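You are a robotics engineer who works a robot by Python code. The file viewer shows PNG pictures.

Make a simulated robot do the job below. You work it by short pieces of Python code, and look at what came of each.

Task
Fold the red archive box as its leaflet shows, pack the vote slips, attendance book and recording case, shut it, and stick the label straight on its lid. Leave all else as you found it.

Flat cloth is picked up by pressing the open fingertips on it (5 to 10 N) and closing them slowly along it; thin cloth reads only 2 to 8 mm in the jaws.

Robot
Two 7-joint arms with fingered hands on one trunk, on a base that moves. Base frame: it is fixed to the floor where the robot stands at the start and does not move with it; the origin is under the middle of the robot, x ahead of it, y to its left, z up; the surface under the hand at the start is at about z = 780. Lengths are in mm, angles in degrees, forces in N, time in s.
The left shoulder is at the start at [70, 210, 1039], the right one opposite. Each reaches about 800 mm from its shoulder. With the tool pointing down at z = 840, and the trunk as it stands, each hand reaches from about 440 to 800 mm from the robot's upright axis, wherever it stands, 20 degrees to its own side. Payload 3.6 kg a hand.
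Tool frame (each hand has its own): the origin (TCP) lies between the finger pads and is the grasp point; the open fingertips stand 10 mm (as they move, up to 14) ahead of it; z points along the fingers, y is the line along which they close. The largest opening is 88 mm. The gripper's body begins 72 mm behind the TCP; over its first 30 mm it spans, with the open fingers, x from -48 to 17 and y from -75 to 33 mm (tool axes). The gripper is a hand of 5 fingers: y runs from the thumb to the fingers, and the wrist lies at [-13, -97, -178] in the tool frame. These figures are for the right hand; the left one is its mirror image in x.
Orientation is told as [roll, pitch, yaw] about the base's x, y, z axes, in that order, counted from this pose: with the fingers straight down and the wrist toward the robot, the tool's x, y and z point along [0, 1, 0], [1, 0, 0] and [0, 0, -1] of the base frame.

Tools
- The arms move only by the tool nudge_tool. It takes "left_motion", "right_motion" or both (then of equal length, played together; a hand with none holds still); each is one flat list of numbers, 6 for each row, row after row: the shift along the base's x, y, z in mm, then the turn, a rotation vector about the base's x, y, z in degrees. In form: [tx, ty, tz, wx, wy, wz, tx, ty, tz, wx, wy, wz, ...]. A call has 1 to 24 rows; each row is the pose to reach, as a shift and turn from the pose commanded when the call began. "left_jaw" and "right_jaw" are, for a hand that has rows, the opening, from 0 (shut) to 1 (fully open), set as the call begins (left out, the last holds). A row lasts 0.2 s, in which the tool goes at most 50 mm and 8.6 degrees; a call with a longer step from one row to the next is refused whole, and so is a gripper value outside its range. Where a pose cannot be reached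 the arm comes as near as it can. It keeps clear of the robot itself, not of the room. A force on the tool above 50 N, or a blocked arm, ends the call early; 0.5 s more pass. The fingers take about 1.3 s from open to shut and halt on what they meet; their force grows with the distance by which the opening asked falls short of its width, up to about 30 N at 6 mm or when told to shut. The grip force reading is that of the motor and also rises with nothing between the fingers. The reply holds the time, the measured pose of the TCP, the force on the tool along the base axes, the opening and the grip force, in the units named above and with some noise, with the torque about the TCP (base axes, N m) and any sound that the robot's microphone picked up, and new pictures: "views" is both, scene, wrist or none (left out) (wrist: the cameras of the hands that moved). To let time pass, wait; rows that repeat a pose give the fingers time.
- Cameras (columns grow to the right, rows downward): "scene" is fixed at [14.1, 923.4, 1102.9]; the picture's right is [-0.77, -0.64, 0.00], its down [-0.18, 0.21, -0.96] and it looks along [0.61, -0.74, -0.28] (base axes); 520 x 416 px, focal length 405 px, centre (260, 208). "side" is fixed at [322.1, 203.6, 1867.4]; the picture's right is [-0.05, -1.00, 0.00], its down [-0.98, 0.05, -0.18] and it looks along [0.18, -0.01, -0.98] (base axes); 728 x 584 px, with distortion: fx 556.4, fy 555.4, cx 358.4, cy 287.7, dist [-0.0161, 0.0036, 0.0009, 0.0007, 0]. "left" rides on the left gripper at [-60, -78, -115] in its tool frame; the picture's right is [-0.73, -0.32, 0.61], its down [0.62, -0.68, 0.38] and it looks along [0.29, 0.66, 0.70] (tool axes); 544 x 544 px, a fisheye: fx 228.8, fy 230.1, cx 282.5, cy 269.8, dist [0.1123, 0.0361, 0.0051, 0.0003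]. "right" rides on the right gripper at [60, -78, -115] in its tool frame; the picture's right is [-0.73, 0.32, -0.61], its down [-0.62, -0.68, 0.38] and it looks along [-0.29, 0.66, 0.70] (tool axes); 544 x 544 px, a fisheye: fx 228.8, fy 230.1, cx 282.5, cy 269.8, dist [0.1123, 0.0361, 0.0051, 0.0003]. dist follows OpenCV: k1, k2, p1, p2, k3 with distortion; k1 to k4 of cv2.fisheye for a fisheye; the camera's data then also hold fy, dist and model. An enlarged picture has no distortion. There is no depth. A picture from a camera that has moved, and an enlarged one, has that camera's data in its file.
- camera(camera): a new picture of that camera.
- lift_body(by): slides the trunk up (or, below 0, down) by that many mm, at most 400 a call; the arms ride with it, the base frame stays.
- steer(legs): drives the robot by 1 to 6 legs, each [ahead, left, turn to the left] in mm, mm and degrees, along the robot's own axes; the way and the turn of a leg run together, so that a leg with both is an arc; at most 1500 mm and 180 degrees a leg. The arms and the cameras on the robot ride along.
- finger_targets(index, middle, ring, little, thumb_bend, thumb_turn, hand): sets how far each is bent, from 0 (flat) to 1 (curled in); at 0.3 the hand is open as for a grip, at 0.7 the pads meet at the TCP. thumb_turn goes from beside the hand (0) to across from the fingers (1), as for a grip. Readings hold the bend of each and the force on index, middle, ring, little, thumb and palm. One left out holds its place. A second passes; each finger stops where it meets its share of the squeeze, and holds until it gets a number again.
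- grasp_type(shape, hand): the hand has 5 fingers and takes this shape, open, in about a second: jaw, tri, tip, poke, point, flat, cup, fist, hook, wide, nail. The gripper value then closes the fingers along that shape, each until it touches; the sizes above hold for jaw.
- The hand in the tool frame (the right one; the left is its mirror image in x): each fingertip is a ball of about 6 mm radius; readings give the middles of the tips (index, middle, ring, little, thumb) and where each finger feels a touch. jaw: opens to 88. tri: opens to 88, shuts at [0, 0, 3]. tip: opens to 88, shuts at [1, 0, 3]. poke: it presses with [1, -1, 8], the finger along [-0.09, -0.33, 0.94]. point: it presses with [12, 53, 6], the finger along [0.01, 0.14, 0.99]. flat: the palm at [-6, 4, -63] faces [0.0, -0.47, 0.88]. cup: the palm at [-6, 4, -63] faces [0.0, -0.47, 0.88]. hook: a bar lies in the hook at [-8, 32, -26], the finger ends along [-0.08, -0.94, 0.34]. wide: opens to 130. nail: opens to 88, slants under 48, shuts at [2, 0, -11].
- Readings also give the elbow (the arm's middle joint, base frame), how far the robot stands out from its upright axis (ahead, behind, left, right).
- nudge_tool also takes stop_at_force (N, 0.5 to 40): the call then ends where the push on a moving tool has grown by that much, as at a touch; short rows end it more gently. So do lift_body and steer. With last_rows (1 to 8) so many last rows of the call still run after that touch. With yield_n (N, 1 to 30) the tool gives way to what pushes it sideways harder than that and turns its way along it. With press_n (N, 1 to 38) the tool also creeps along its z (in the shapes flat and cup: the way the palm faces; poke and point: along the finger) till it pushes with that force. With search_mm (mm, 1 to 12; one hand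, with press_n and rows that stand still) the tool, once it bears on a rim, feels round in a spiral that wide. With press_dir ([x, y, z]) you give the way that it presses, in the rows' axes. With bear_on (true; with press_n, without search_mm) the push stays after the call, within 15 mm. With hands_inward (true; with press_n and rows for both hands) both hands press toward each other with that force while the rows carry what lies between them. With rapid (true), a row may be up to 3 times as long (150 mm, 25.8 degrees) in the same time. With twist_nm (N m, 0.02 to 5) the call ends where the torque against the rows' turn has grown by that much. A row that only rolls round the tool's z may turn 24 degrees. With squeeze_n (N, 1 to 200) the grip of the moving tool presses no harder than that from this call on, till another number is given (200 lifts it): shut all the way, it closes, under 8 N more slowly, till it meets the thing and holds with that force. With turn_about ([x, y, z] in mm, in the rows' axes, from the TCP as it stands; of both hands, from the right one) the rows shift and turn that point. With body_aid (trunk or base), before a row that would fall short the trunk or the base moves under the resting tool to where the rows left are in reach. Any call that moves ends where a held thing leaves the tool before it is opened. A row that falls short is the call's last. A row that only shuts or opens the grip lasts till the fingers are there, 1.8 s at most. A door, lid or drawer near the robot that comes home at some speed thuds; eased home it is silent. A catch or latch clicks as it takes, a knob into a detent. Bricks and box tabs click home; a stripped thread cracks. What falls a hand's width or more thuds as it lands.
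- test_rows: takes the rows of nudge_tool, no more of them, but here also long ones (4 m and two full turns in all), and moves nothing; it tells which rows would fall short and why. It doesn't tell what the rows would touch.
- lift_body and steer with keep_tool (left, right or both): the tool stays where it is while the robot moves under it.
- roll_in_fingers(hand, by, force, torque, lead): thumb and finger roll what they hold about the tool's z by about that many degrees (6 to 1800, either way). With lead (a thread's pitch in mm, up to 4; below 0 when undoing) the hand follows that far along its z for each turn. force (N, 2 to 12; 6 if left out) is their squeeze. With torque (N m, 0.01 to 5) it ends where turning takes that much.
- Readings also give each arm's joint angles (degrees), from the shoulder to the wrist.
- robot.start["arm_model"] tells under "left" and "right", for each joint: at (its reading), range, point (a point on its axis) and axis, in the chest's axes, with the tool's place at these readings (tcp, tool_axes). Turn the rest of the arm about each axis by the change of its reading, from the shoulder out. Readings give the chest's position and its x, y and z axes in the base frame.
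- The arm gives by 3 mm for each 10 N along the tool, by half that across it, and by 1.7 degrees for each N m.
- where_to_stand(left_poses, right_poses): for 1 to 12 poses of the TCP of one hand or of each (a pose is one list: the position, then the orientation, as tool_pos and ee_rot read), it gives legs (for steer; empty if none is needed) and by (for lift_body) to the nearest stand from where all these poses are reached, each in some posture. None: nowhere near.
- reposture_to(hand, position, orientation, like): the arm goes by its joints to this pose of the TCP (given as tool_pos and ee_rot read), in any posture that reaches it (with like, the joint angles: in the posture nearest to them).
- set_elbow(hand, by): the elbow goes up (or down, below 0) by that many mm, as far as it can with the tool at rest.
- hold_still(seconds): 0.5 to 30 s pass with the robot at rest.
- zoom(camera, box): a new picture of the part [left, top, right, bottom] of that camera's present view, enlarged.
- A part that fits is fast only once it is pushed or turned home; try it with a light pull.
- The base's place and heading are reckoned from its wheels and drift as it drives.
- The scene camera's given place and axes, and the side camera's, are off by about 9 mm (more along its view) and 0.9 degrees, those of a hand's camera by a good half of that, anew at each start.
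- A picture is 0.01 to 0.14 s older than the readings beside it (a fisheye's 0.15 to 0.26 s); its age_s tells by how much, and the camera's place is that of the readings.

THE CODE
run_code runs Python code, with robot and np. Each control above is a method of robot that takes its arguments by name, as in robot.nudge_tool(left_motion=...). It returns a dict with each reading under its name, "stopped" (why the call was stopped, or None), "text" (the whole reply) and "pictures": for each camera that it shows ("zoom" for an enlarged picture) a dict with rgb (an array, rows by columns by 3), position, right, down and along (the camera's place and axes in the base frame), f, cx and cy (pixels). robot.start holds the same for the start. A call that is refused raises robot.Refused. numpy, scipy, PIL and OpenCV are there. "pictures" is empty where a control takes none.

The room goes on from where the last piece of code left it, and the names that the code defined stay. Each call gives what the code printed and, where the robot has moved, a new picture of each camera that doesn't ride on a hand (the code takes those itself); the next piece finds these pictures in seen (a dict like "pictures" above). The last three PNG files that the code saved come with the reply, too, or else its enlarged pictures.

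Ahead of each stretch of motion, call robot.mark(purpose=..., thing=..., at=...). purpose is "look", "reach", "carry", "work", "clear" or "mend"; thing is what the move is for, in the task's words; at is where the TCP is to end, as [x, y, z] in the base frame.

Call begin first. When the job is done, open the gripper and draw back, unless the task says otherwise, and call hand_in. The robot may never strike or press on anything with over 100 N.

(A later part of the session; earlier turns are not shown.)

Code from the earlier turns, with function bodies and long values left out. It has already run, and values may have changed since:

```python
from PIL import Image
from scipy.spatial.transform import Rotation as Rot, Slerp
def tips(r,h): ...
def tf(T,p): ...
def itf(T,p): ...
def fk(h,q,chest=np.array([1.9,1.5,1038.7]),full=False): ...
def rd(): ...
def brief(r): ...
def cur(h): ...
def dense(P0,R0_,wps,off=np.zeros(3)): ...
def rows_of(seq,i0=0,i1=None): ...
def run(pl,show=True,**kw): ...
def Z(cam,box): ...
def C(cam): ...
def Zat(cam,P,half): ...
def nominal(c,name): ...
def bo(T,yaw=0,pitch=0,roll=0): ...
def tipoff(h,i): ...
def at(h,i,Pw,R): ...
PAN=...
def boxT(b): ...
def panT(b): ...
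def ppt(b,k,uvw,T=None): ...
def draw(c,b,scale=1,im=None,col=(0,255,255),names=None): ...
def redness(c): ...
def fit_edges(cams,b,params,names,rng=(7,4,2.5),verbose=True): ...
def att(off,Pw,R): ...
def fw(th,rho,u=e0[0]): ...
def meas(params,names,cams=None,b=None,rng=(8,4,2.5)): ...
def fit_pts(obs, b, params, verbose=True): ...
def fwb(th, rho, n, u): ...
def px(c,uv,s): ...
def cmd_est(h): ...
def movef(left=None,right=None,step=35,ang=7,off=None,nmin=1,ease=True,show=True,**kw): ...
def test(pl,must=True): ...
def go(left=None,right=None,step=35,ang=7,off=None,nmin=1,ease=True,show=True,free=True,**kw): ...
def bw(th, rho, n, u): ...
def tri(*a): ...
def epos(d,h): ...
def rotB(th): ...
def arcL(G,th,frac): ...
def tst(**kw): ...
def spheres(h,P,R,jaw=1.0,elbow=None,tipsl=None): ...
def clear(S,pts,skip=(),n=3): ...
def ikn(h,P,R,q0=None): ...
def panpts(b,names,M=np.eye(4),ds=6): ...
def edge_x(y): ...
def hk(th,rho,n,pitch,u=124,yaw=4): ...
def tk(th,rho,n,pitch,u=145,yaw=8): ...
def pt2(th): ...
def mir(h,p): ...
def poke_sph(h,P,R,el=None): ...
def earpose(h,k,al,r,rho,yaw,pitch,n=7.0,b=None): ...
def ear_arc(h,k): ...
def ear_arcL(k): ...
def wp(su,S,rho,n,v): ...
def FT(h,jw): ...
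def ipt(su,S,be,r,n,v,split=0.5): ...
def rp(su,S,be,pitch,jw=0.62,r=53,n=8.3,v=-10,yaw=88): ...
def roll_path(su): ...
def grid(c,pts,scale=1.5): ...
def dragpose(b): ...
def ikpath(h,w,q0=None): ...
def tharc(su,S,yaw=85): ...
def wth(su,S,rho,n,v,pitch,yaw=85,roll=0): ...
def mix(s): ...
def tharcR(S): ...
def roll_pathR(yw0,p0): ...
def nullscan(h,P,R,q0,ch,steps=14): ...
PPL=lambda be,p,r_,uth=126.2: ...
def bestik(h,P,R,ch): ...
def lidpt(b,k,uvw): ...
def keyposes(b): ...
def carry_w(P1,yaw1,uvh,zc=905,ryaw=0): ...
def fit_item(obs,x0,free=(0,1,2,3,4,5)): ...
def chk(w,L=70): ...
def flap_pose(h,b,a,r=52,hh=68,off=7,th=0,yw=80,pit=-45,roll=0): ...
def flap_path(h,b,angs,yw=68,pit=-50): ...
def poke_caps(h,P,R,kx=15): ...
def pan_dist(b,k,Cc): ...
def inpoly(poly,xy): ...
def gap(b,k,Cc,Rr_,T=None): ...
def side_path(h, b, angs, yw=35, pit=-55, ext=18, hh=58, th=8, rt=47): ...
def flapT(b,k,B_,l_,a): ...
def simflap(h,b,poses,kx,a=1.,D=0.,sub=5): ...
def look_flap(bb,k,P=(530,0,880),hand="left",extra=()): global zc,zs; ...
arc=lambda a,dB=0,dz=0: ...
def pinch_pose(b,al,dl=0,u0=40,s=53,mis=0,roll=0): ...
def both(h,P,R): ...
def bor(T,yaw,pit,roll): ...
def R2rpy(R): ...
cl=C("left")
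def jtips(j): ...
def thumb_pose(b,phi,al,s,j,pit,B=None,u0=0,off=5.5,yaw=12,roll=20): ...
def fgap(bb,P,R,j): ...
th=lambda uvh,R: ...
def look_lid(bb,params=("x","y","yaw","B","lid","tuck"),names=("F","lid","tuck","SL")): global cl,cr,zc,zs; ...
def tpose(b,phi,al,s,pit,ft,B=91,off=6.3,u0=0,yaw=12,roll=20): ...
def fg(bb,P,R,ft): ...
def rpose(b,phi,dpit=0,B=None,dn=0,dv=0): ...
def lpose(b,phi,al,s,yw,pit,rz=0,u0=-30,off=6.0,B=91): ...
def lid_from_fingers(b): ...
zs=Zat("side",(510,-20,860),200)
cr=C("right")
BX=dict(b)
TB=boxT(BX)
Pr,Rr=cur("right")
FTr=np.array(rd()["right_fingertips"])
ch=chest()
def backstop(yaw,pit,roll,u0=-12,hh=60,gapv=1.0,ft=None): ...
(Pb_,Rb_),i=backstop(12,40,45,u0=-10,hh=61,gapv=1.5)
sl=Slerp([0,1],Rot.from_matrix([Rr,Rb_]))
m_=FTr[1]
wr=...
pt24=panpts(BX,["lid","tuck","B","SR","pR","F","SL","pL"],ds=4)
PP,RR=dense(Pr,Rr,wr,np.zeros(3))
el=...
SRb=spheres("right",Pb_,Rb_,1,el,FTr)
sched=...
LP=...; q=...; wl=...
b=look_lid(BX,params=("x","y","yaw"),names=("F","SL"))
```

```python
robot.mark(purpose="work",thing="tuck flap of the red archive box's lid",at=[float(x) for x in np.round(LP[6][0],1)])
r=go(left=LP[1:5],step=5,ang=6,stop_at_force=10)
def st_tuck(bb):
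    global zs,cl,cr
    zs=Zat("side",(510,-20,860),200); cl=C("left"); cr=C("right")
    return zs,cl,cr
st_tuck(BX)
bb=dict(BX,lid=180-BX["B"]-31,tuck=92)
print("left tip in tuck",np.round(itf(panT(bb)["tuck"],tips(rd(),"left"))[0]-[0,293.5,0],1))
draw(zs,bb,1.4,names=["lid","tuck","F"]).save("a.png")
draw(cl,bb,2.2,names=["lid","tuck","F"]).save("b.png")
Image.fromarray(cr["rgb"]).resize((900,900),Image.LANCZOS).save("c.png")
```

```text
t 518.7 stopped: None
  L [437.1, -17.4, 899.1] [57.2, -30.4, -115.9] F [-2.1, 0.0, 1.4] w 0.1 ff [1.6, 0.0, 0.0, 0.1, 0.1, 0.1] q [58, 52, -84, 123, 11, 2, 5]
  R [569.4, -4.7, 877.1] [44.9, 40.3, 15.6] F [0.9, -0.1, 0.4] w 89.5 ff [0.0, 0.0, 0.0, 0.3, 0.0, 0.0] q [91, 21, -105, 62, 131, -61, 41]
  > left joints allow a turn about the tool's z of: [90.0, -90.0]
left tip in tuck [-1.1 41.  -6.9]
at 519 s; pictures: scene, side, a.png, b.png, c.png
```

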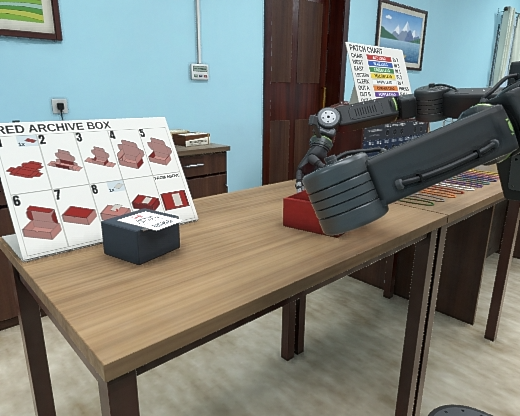

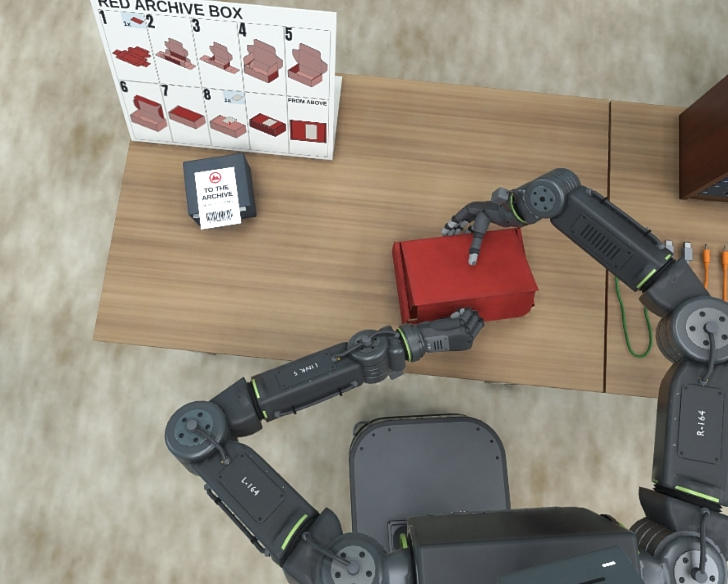

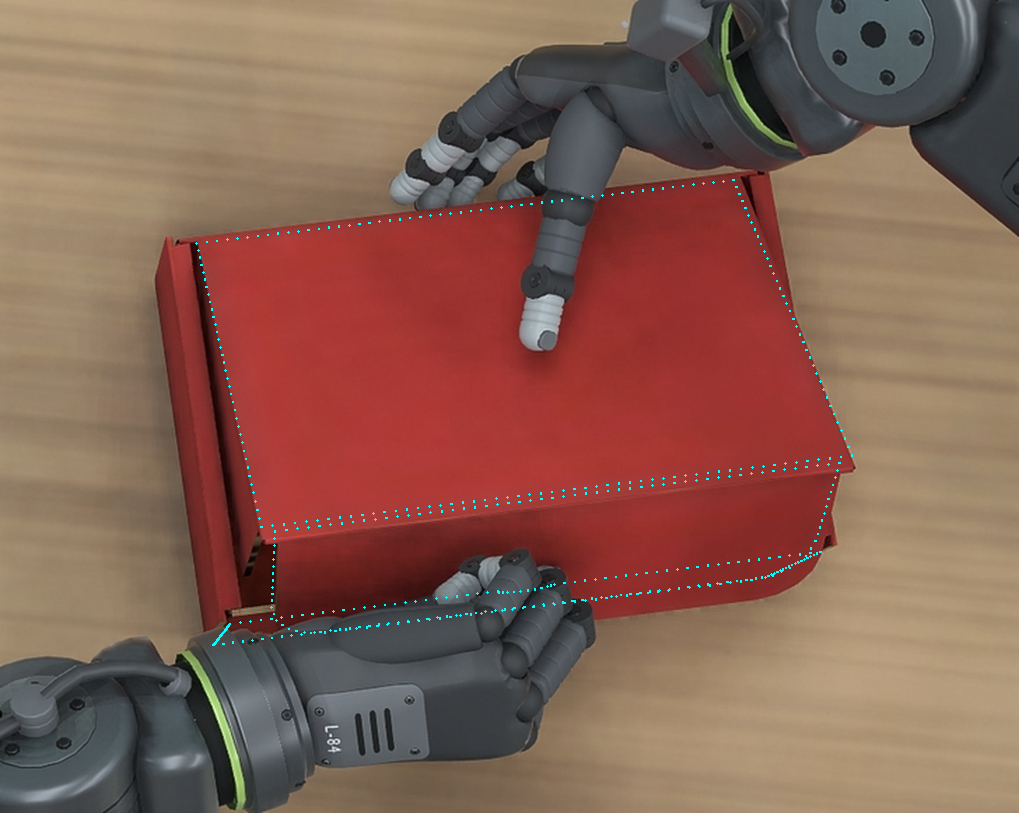

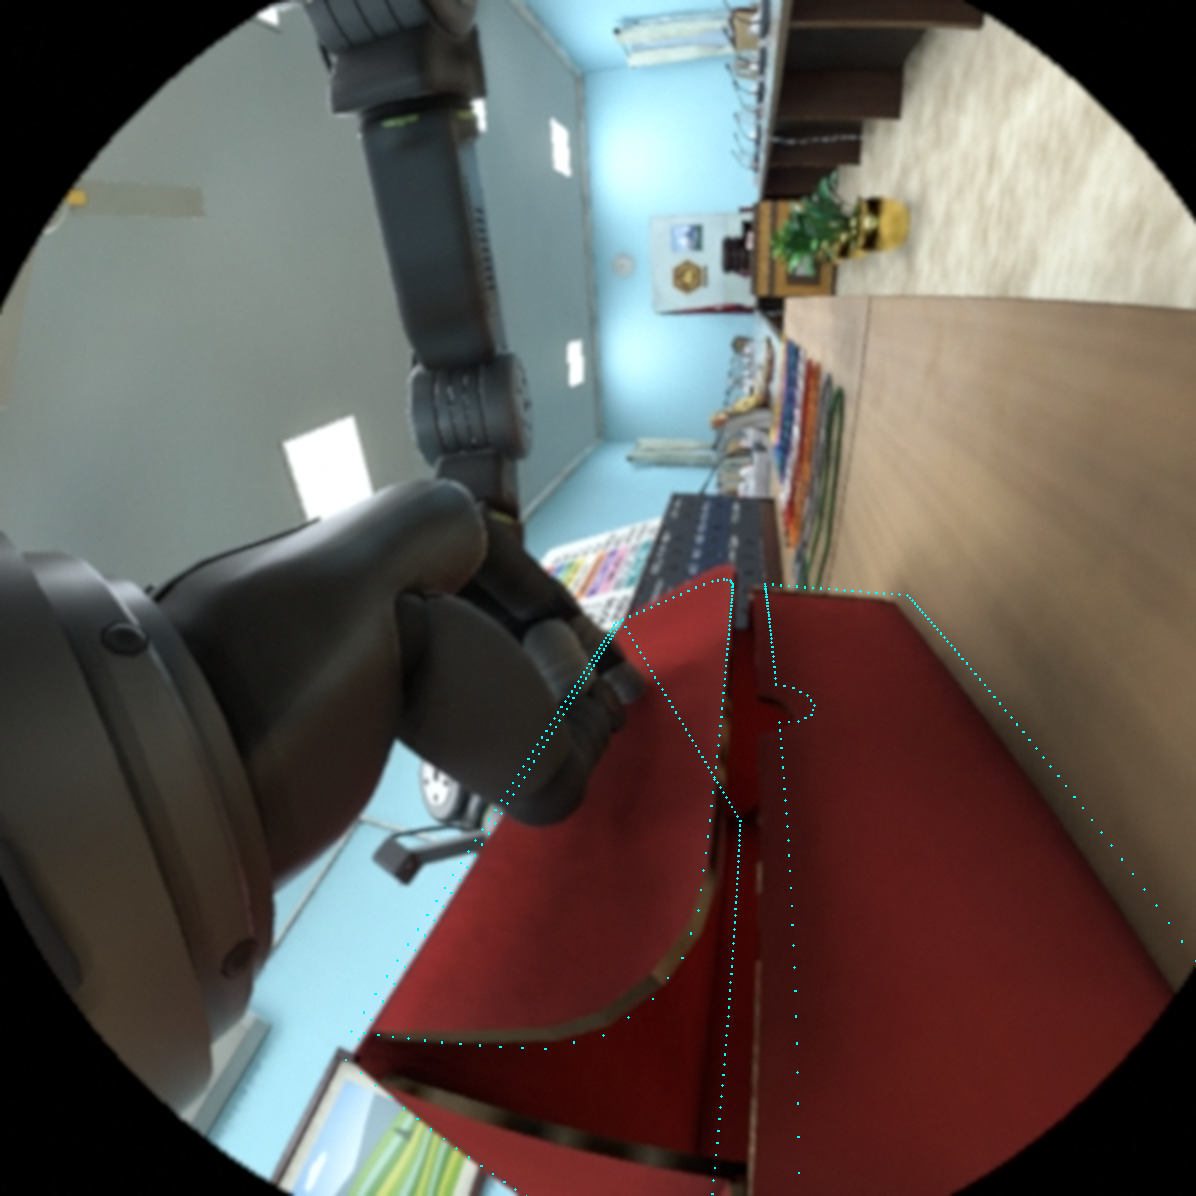

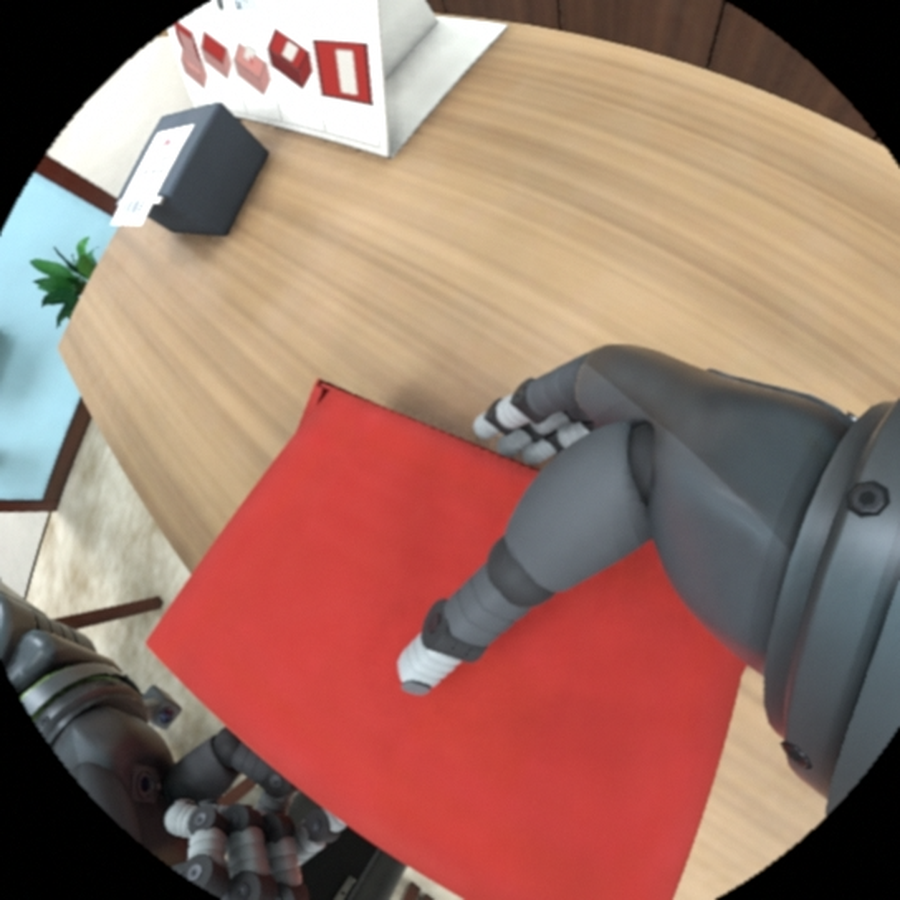

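```python
b=fit_edges([zs],BX,["x","y","yaw"],["SL","F"],rng=(10,6,4,2.5))
print({k:round(b[k],1) for k in ('x','y','yaw')})
dv=TB[:3,1]*3.0
r=go(left=[(P+dv,R) for P,R in LP[5:7]],step=4,ang=6,stop_at_force=10)
st_tuck(BX)
bb=dict(BX,x=BX["x"]+3,lid=180-BX["B"]-32,tuck=104)
print("left tip in tuck",np.round(itf(panT(bb)["tuck"],tips(rd(),"left"))[0]-[0,293.5,0],1))
draw(zs,bb,1.4,names=["lid","tuck","F"]).save("a.png")
draw(cl,bb,2.2,names=["lid","tuck","F"]).save("b.png")
Image.fromarray(cr["rgb"]).resize((900,900),Image.LANCZOS).save("c.png")
```

```text
fit n=71 med=0.15 {'x': 520.3, 'y': -15.9, 'yaw': 4.3}
{'x': 520.3, 'y': -15.9, 'yaw': 4.3}
t 520.4 stopped: None
  L [451.2, -16.5, 895.7] [57.2, -30.5, -116.0] F [-4.2, 0.1, 1.4] w 0.1 ff [3.9, 0.0, 0.1, 0.0, 0.1, 0.0] q [60, 51, -85, 120, 11, 5, 6]
  R [569.7, -4.2, 878.4] [44.7, 40.0, 15.7] F [3.8, -0.3, -0.8] w 89.6 ff [0.0, 1.2, 0.8, 1.4, 0.1, 0.1] q [91, 21, -105, 61, 131, -61, 41]
  > left joints allow a turn about the tool's z of: [100.0, -90.0]
left tip in tuck [-2.1 41.8 -3.5]
at 520 s; pictures: scene, side, a.png, b.png, c.png
```

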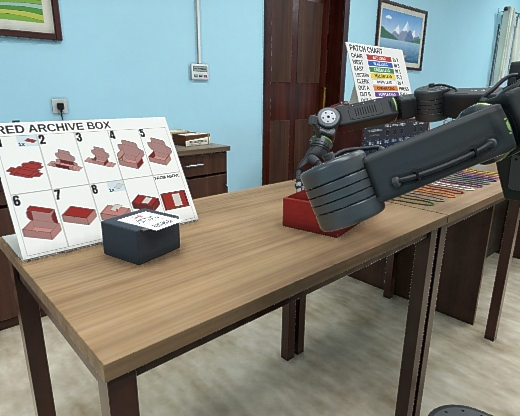

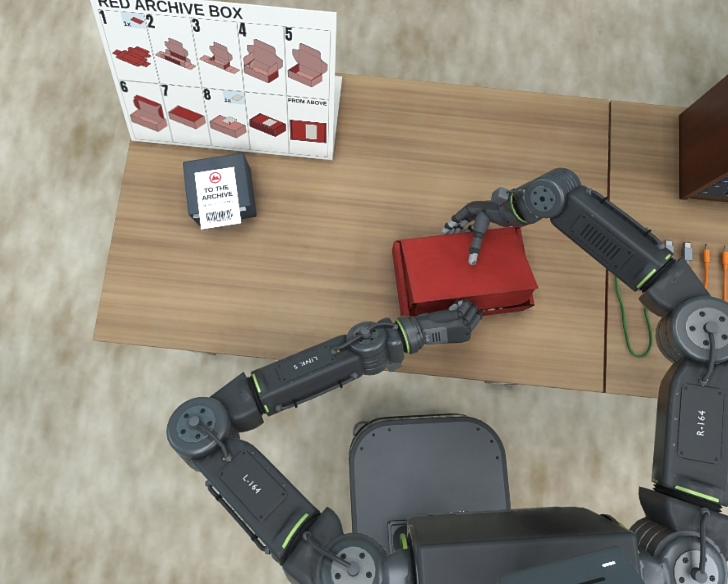

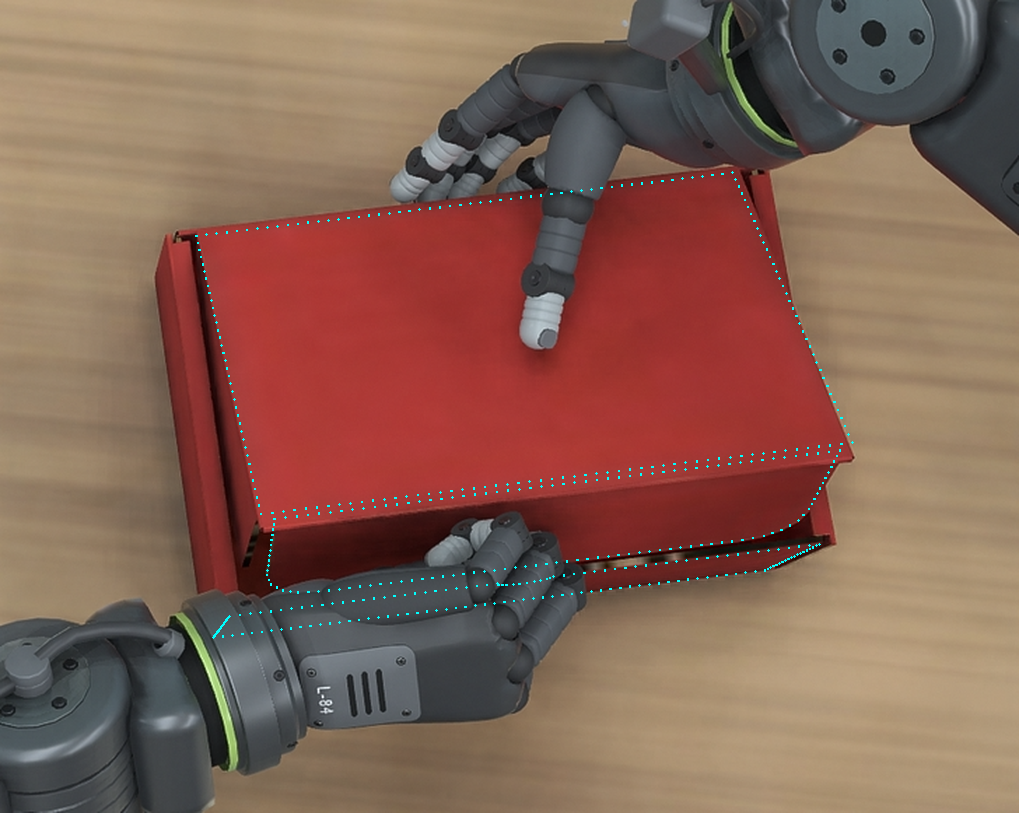

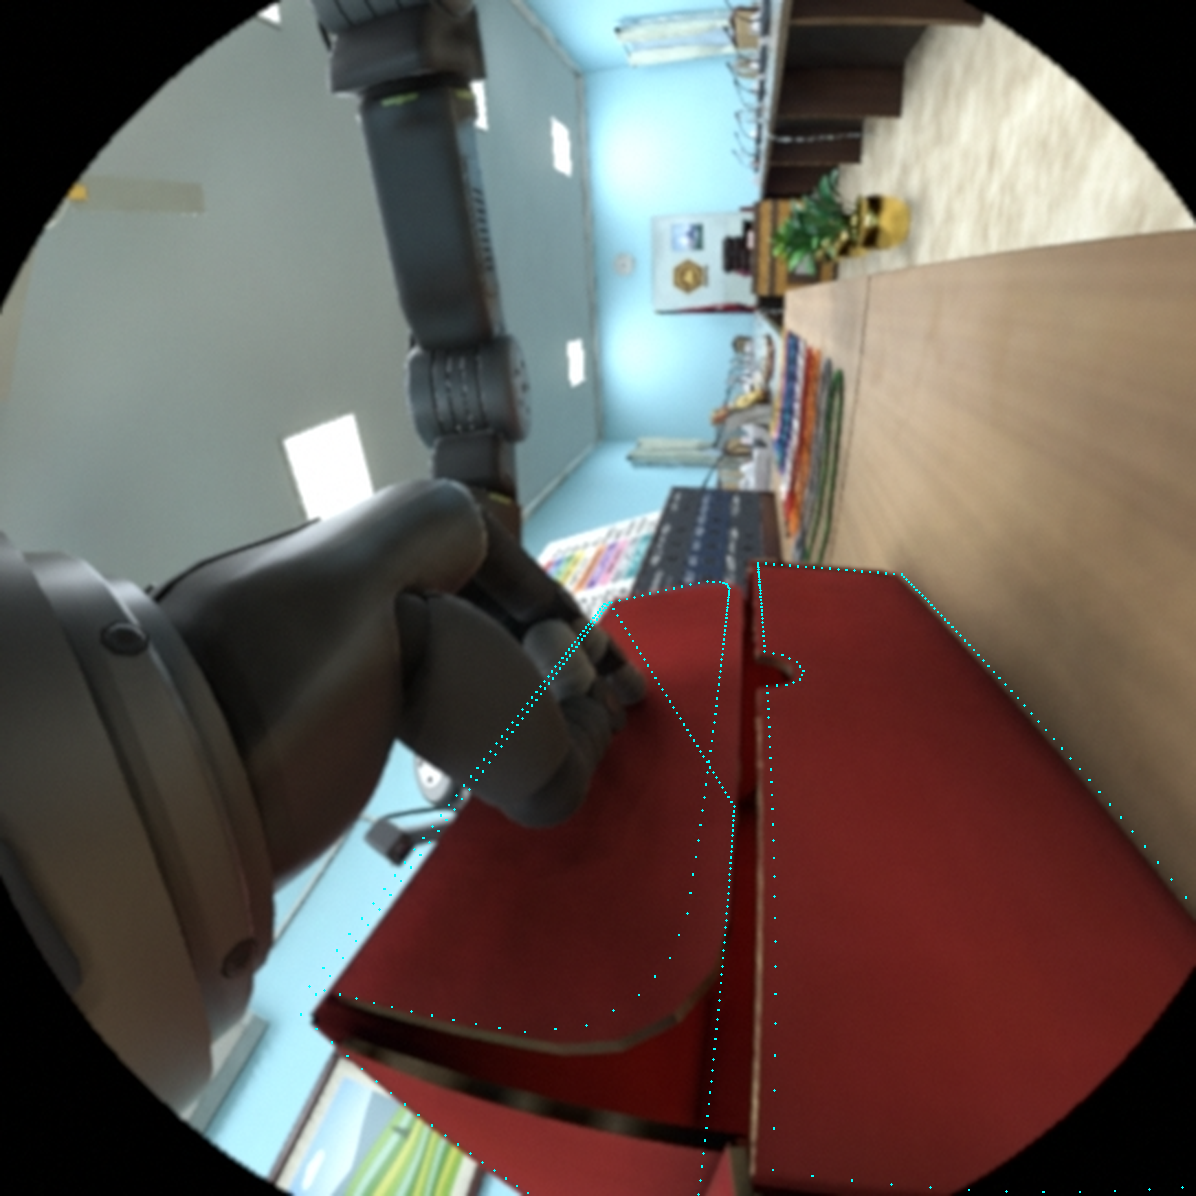

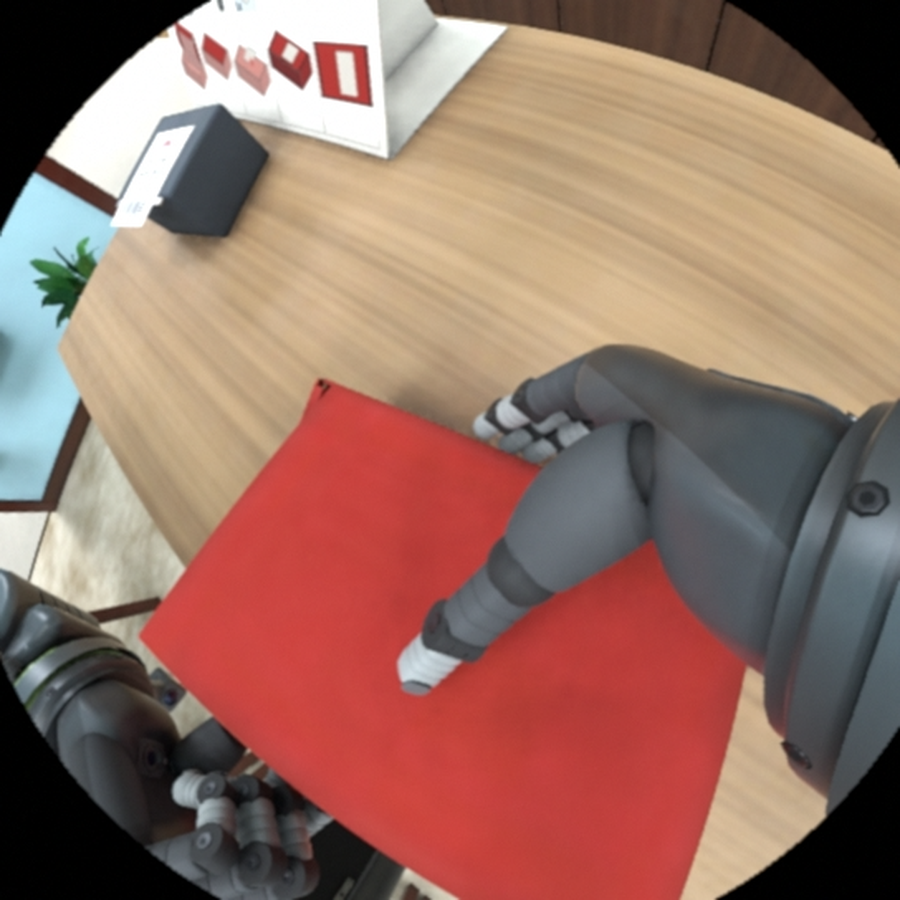

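```python
z1=Zat("side",(450,-85,855),60)
Image.fromarray(z1["rgb"]).resize((1100,880),Image.LANCZOS).save("a.png")
z2=Z("left",[270,230,420,380])
Image.fromarray(z2["rgb"]).resize((900,900),Image.LANCZOS).save("b.png")
z3=Z("left",[230,380,394,544])
Image.fromarray(z3["rgb"]).resize((900,900),Image.LANCZOS).save("c.png")
```

```text
at 520 s; pictures: a.png, b.png, c.png
```

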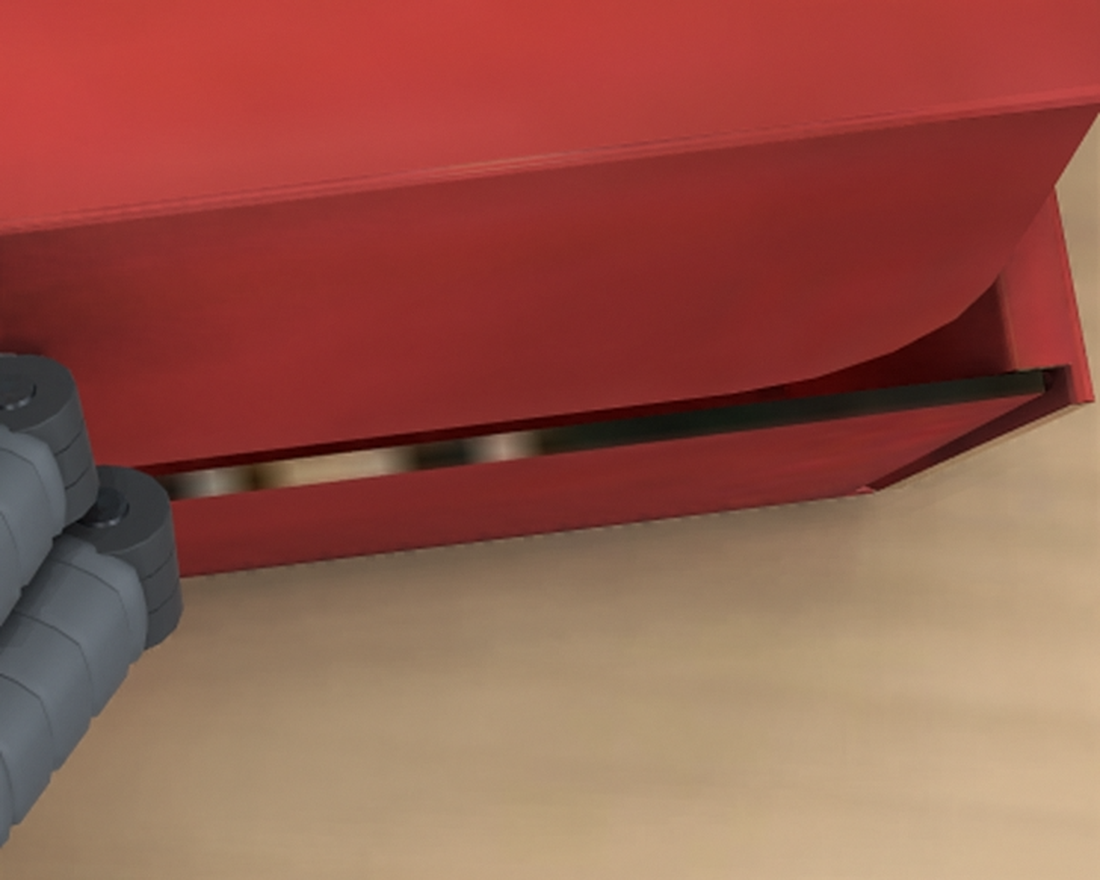

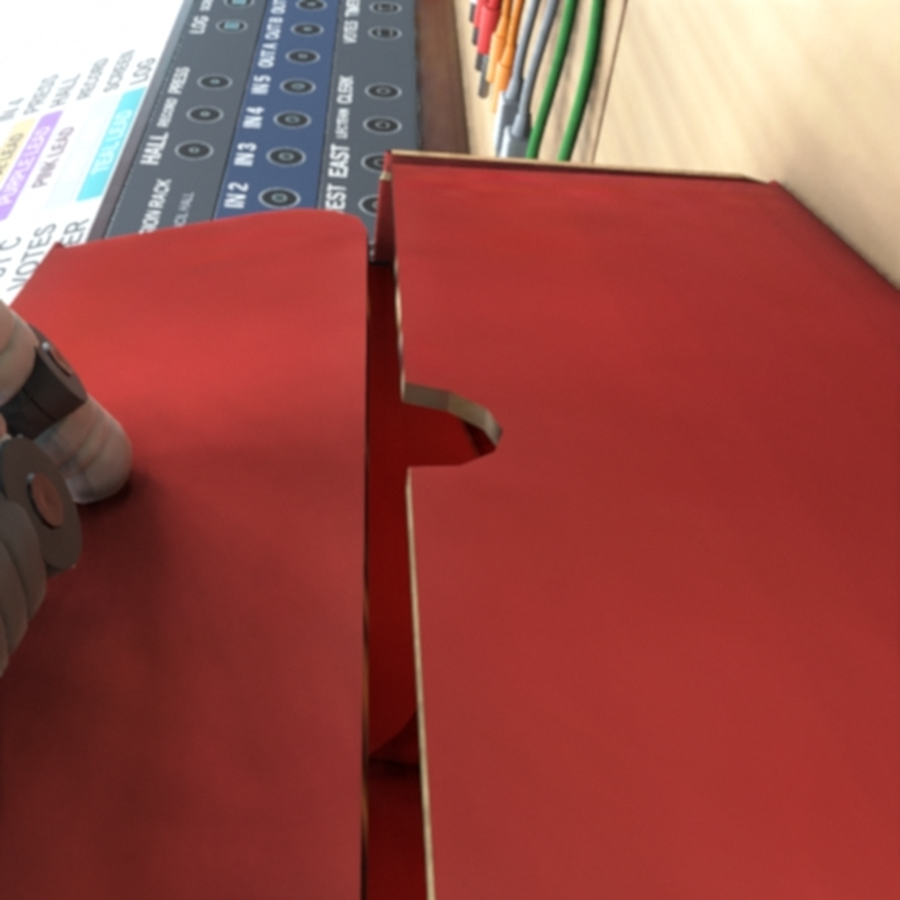

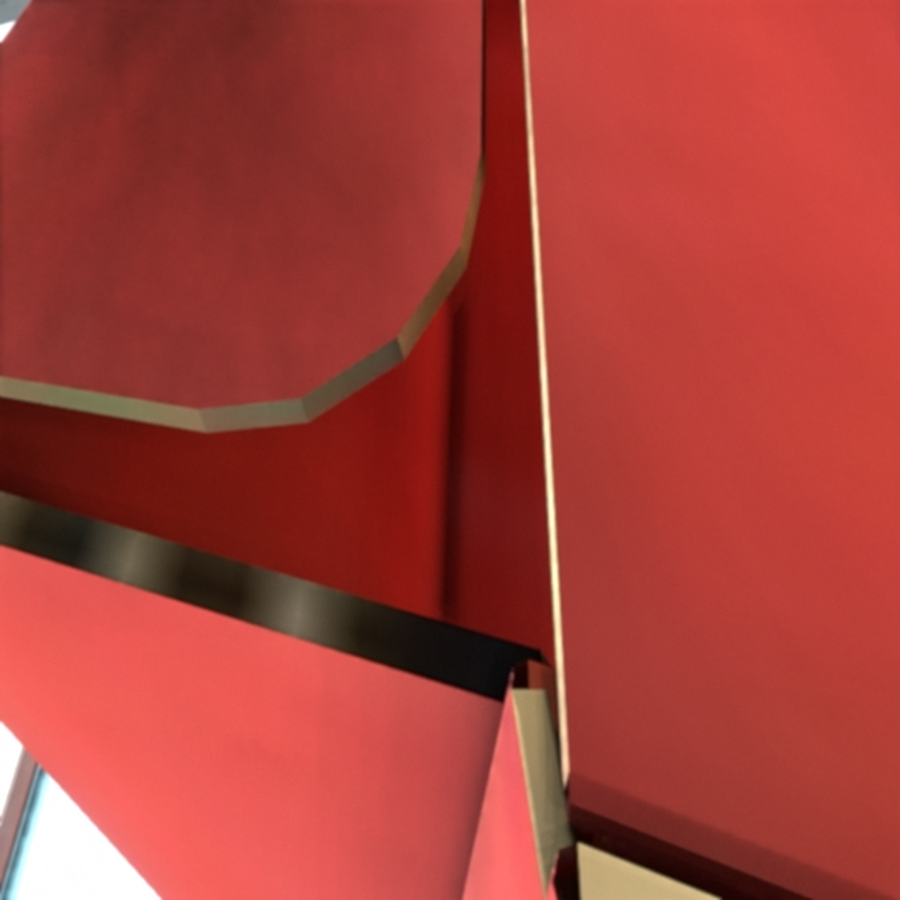

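```python
b=fit_edges([zs],dict(BX,x=520.3,y=-15.9,yaw=4.3),["x","y","yaw"],["SL","F"],rng=(6,4,2.5))
BX.update(x=b["x"],y=b["y"],yaw=b["yaw"]); TB=boxT(BX)
P,R=cmd_est("left"); tp=tips(rd(),"left")[0]
hinge=ppt(BX,"lid",(0,146.5,1.4)); print("hinge",np.round(itf(TB,hinge),1),"tip",np.round(itf(TB,tp),1))
L=itf(TB,tp)-itf(TB,hinge); rr=np.hypot(L[1],L[2]); a0=np.degrees(np.arctan2(L[2],-L[1])); print(rr,a0)
W=[]
for da,dr in((0.3,1.7),(3,2.0),(6,1.5),(9,0.8),(11.5,0)):
    a=np.radians(a0-da); d=np.array([0,-(rr-dr)*np.cos(a),(rr-dr)*np.sin(a)])-np.array([0,L[1],L[2]])
    W.append((P+TB[:3,:3]@d,R)); print(np.round(itf(TB,tp)+d,1))
robot.mark(purpose="work",thing="lid of the red archive box",at=[float(x) for x in np.round(W[-1][0],1)])
r=go(left=W,step=4,ang=6,stop_at_force=6)
st_tuck(BX)
bb=dict(BX,lid=180-BX["B"]-20,tuck=104)
draw(zs,bb,1.4,names=["lid","F"]).save("a.png")
draw(cl,bb,2.2,names=["lid","tuck"]).save("b.png")
Image.fromarray(cr["rgb"]).resize((900,900),Image.LANCZOS).save("c.png")
```

```text
fit n=89 med=0.25 {'x': 520.4, 'y': -15.6, 'yaw': 3.8}
hinge [ 0.  74.  72.8] tip [ -1.3 -68.9 112.4]
148.3041617915604 15.493802541325117
[ -1.3 -67.5 111.2]
[ -1.3 -68.8 104.4]
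[ -1.3 -70.8  97. ]
[ -1.3 -72.6  89.5]
[ -1.3 -73.9  83.1]
t 522.7 stopped: None
  L [447.1, -16.3, 866.5] [56.7, -30.6, -115.7] F [-3.4, -0.2, 0.8] w 0.1 ff [3.4, 0.2, 0.1, 0.1, 0.0, 0.0] q [54, 50, -84, 118, 10, 6, 3]
  R [570.1, -4.2, 878.5] [44.7, 40.1, 15.7] F [3.5, 0.8, 0.1] w 89.6 ff [0.0, 0.7, 2.5, 0.7, 0.0, 0.0] q [91, 21, -105, 62, 130, -61, 41]
  > left joints allow a turn about the tool's z of: [90.0, -90.0]
at 523 s; pictures: scene, side, a.png, b.png, c.png
```

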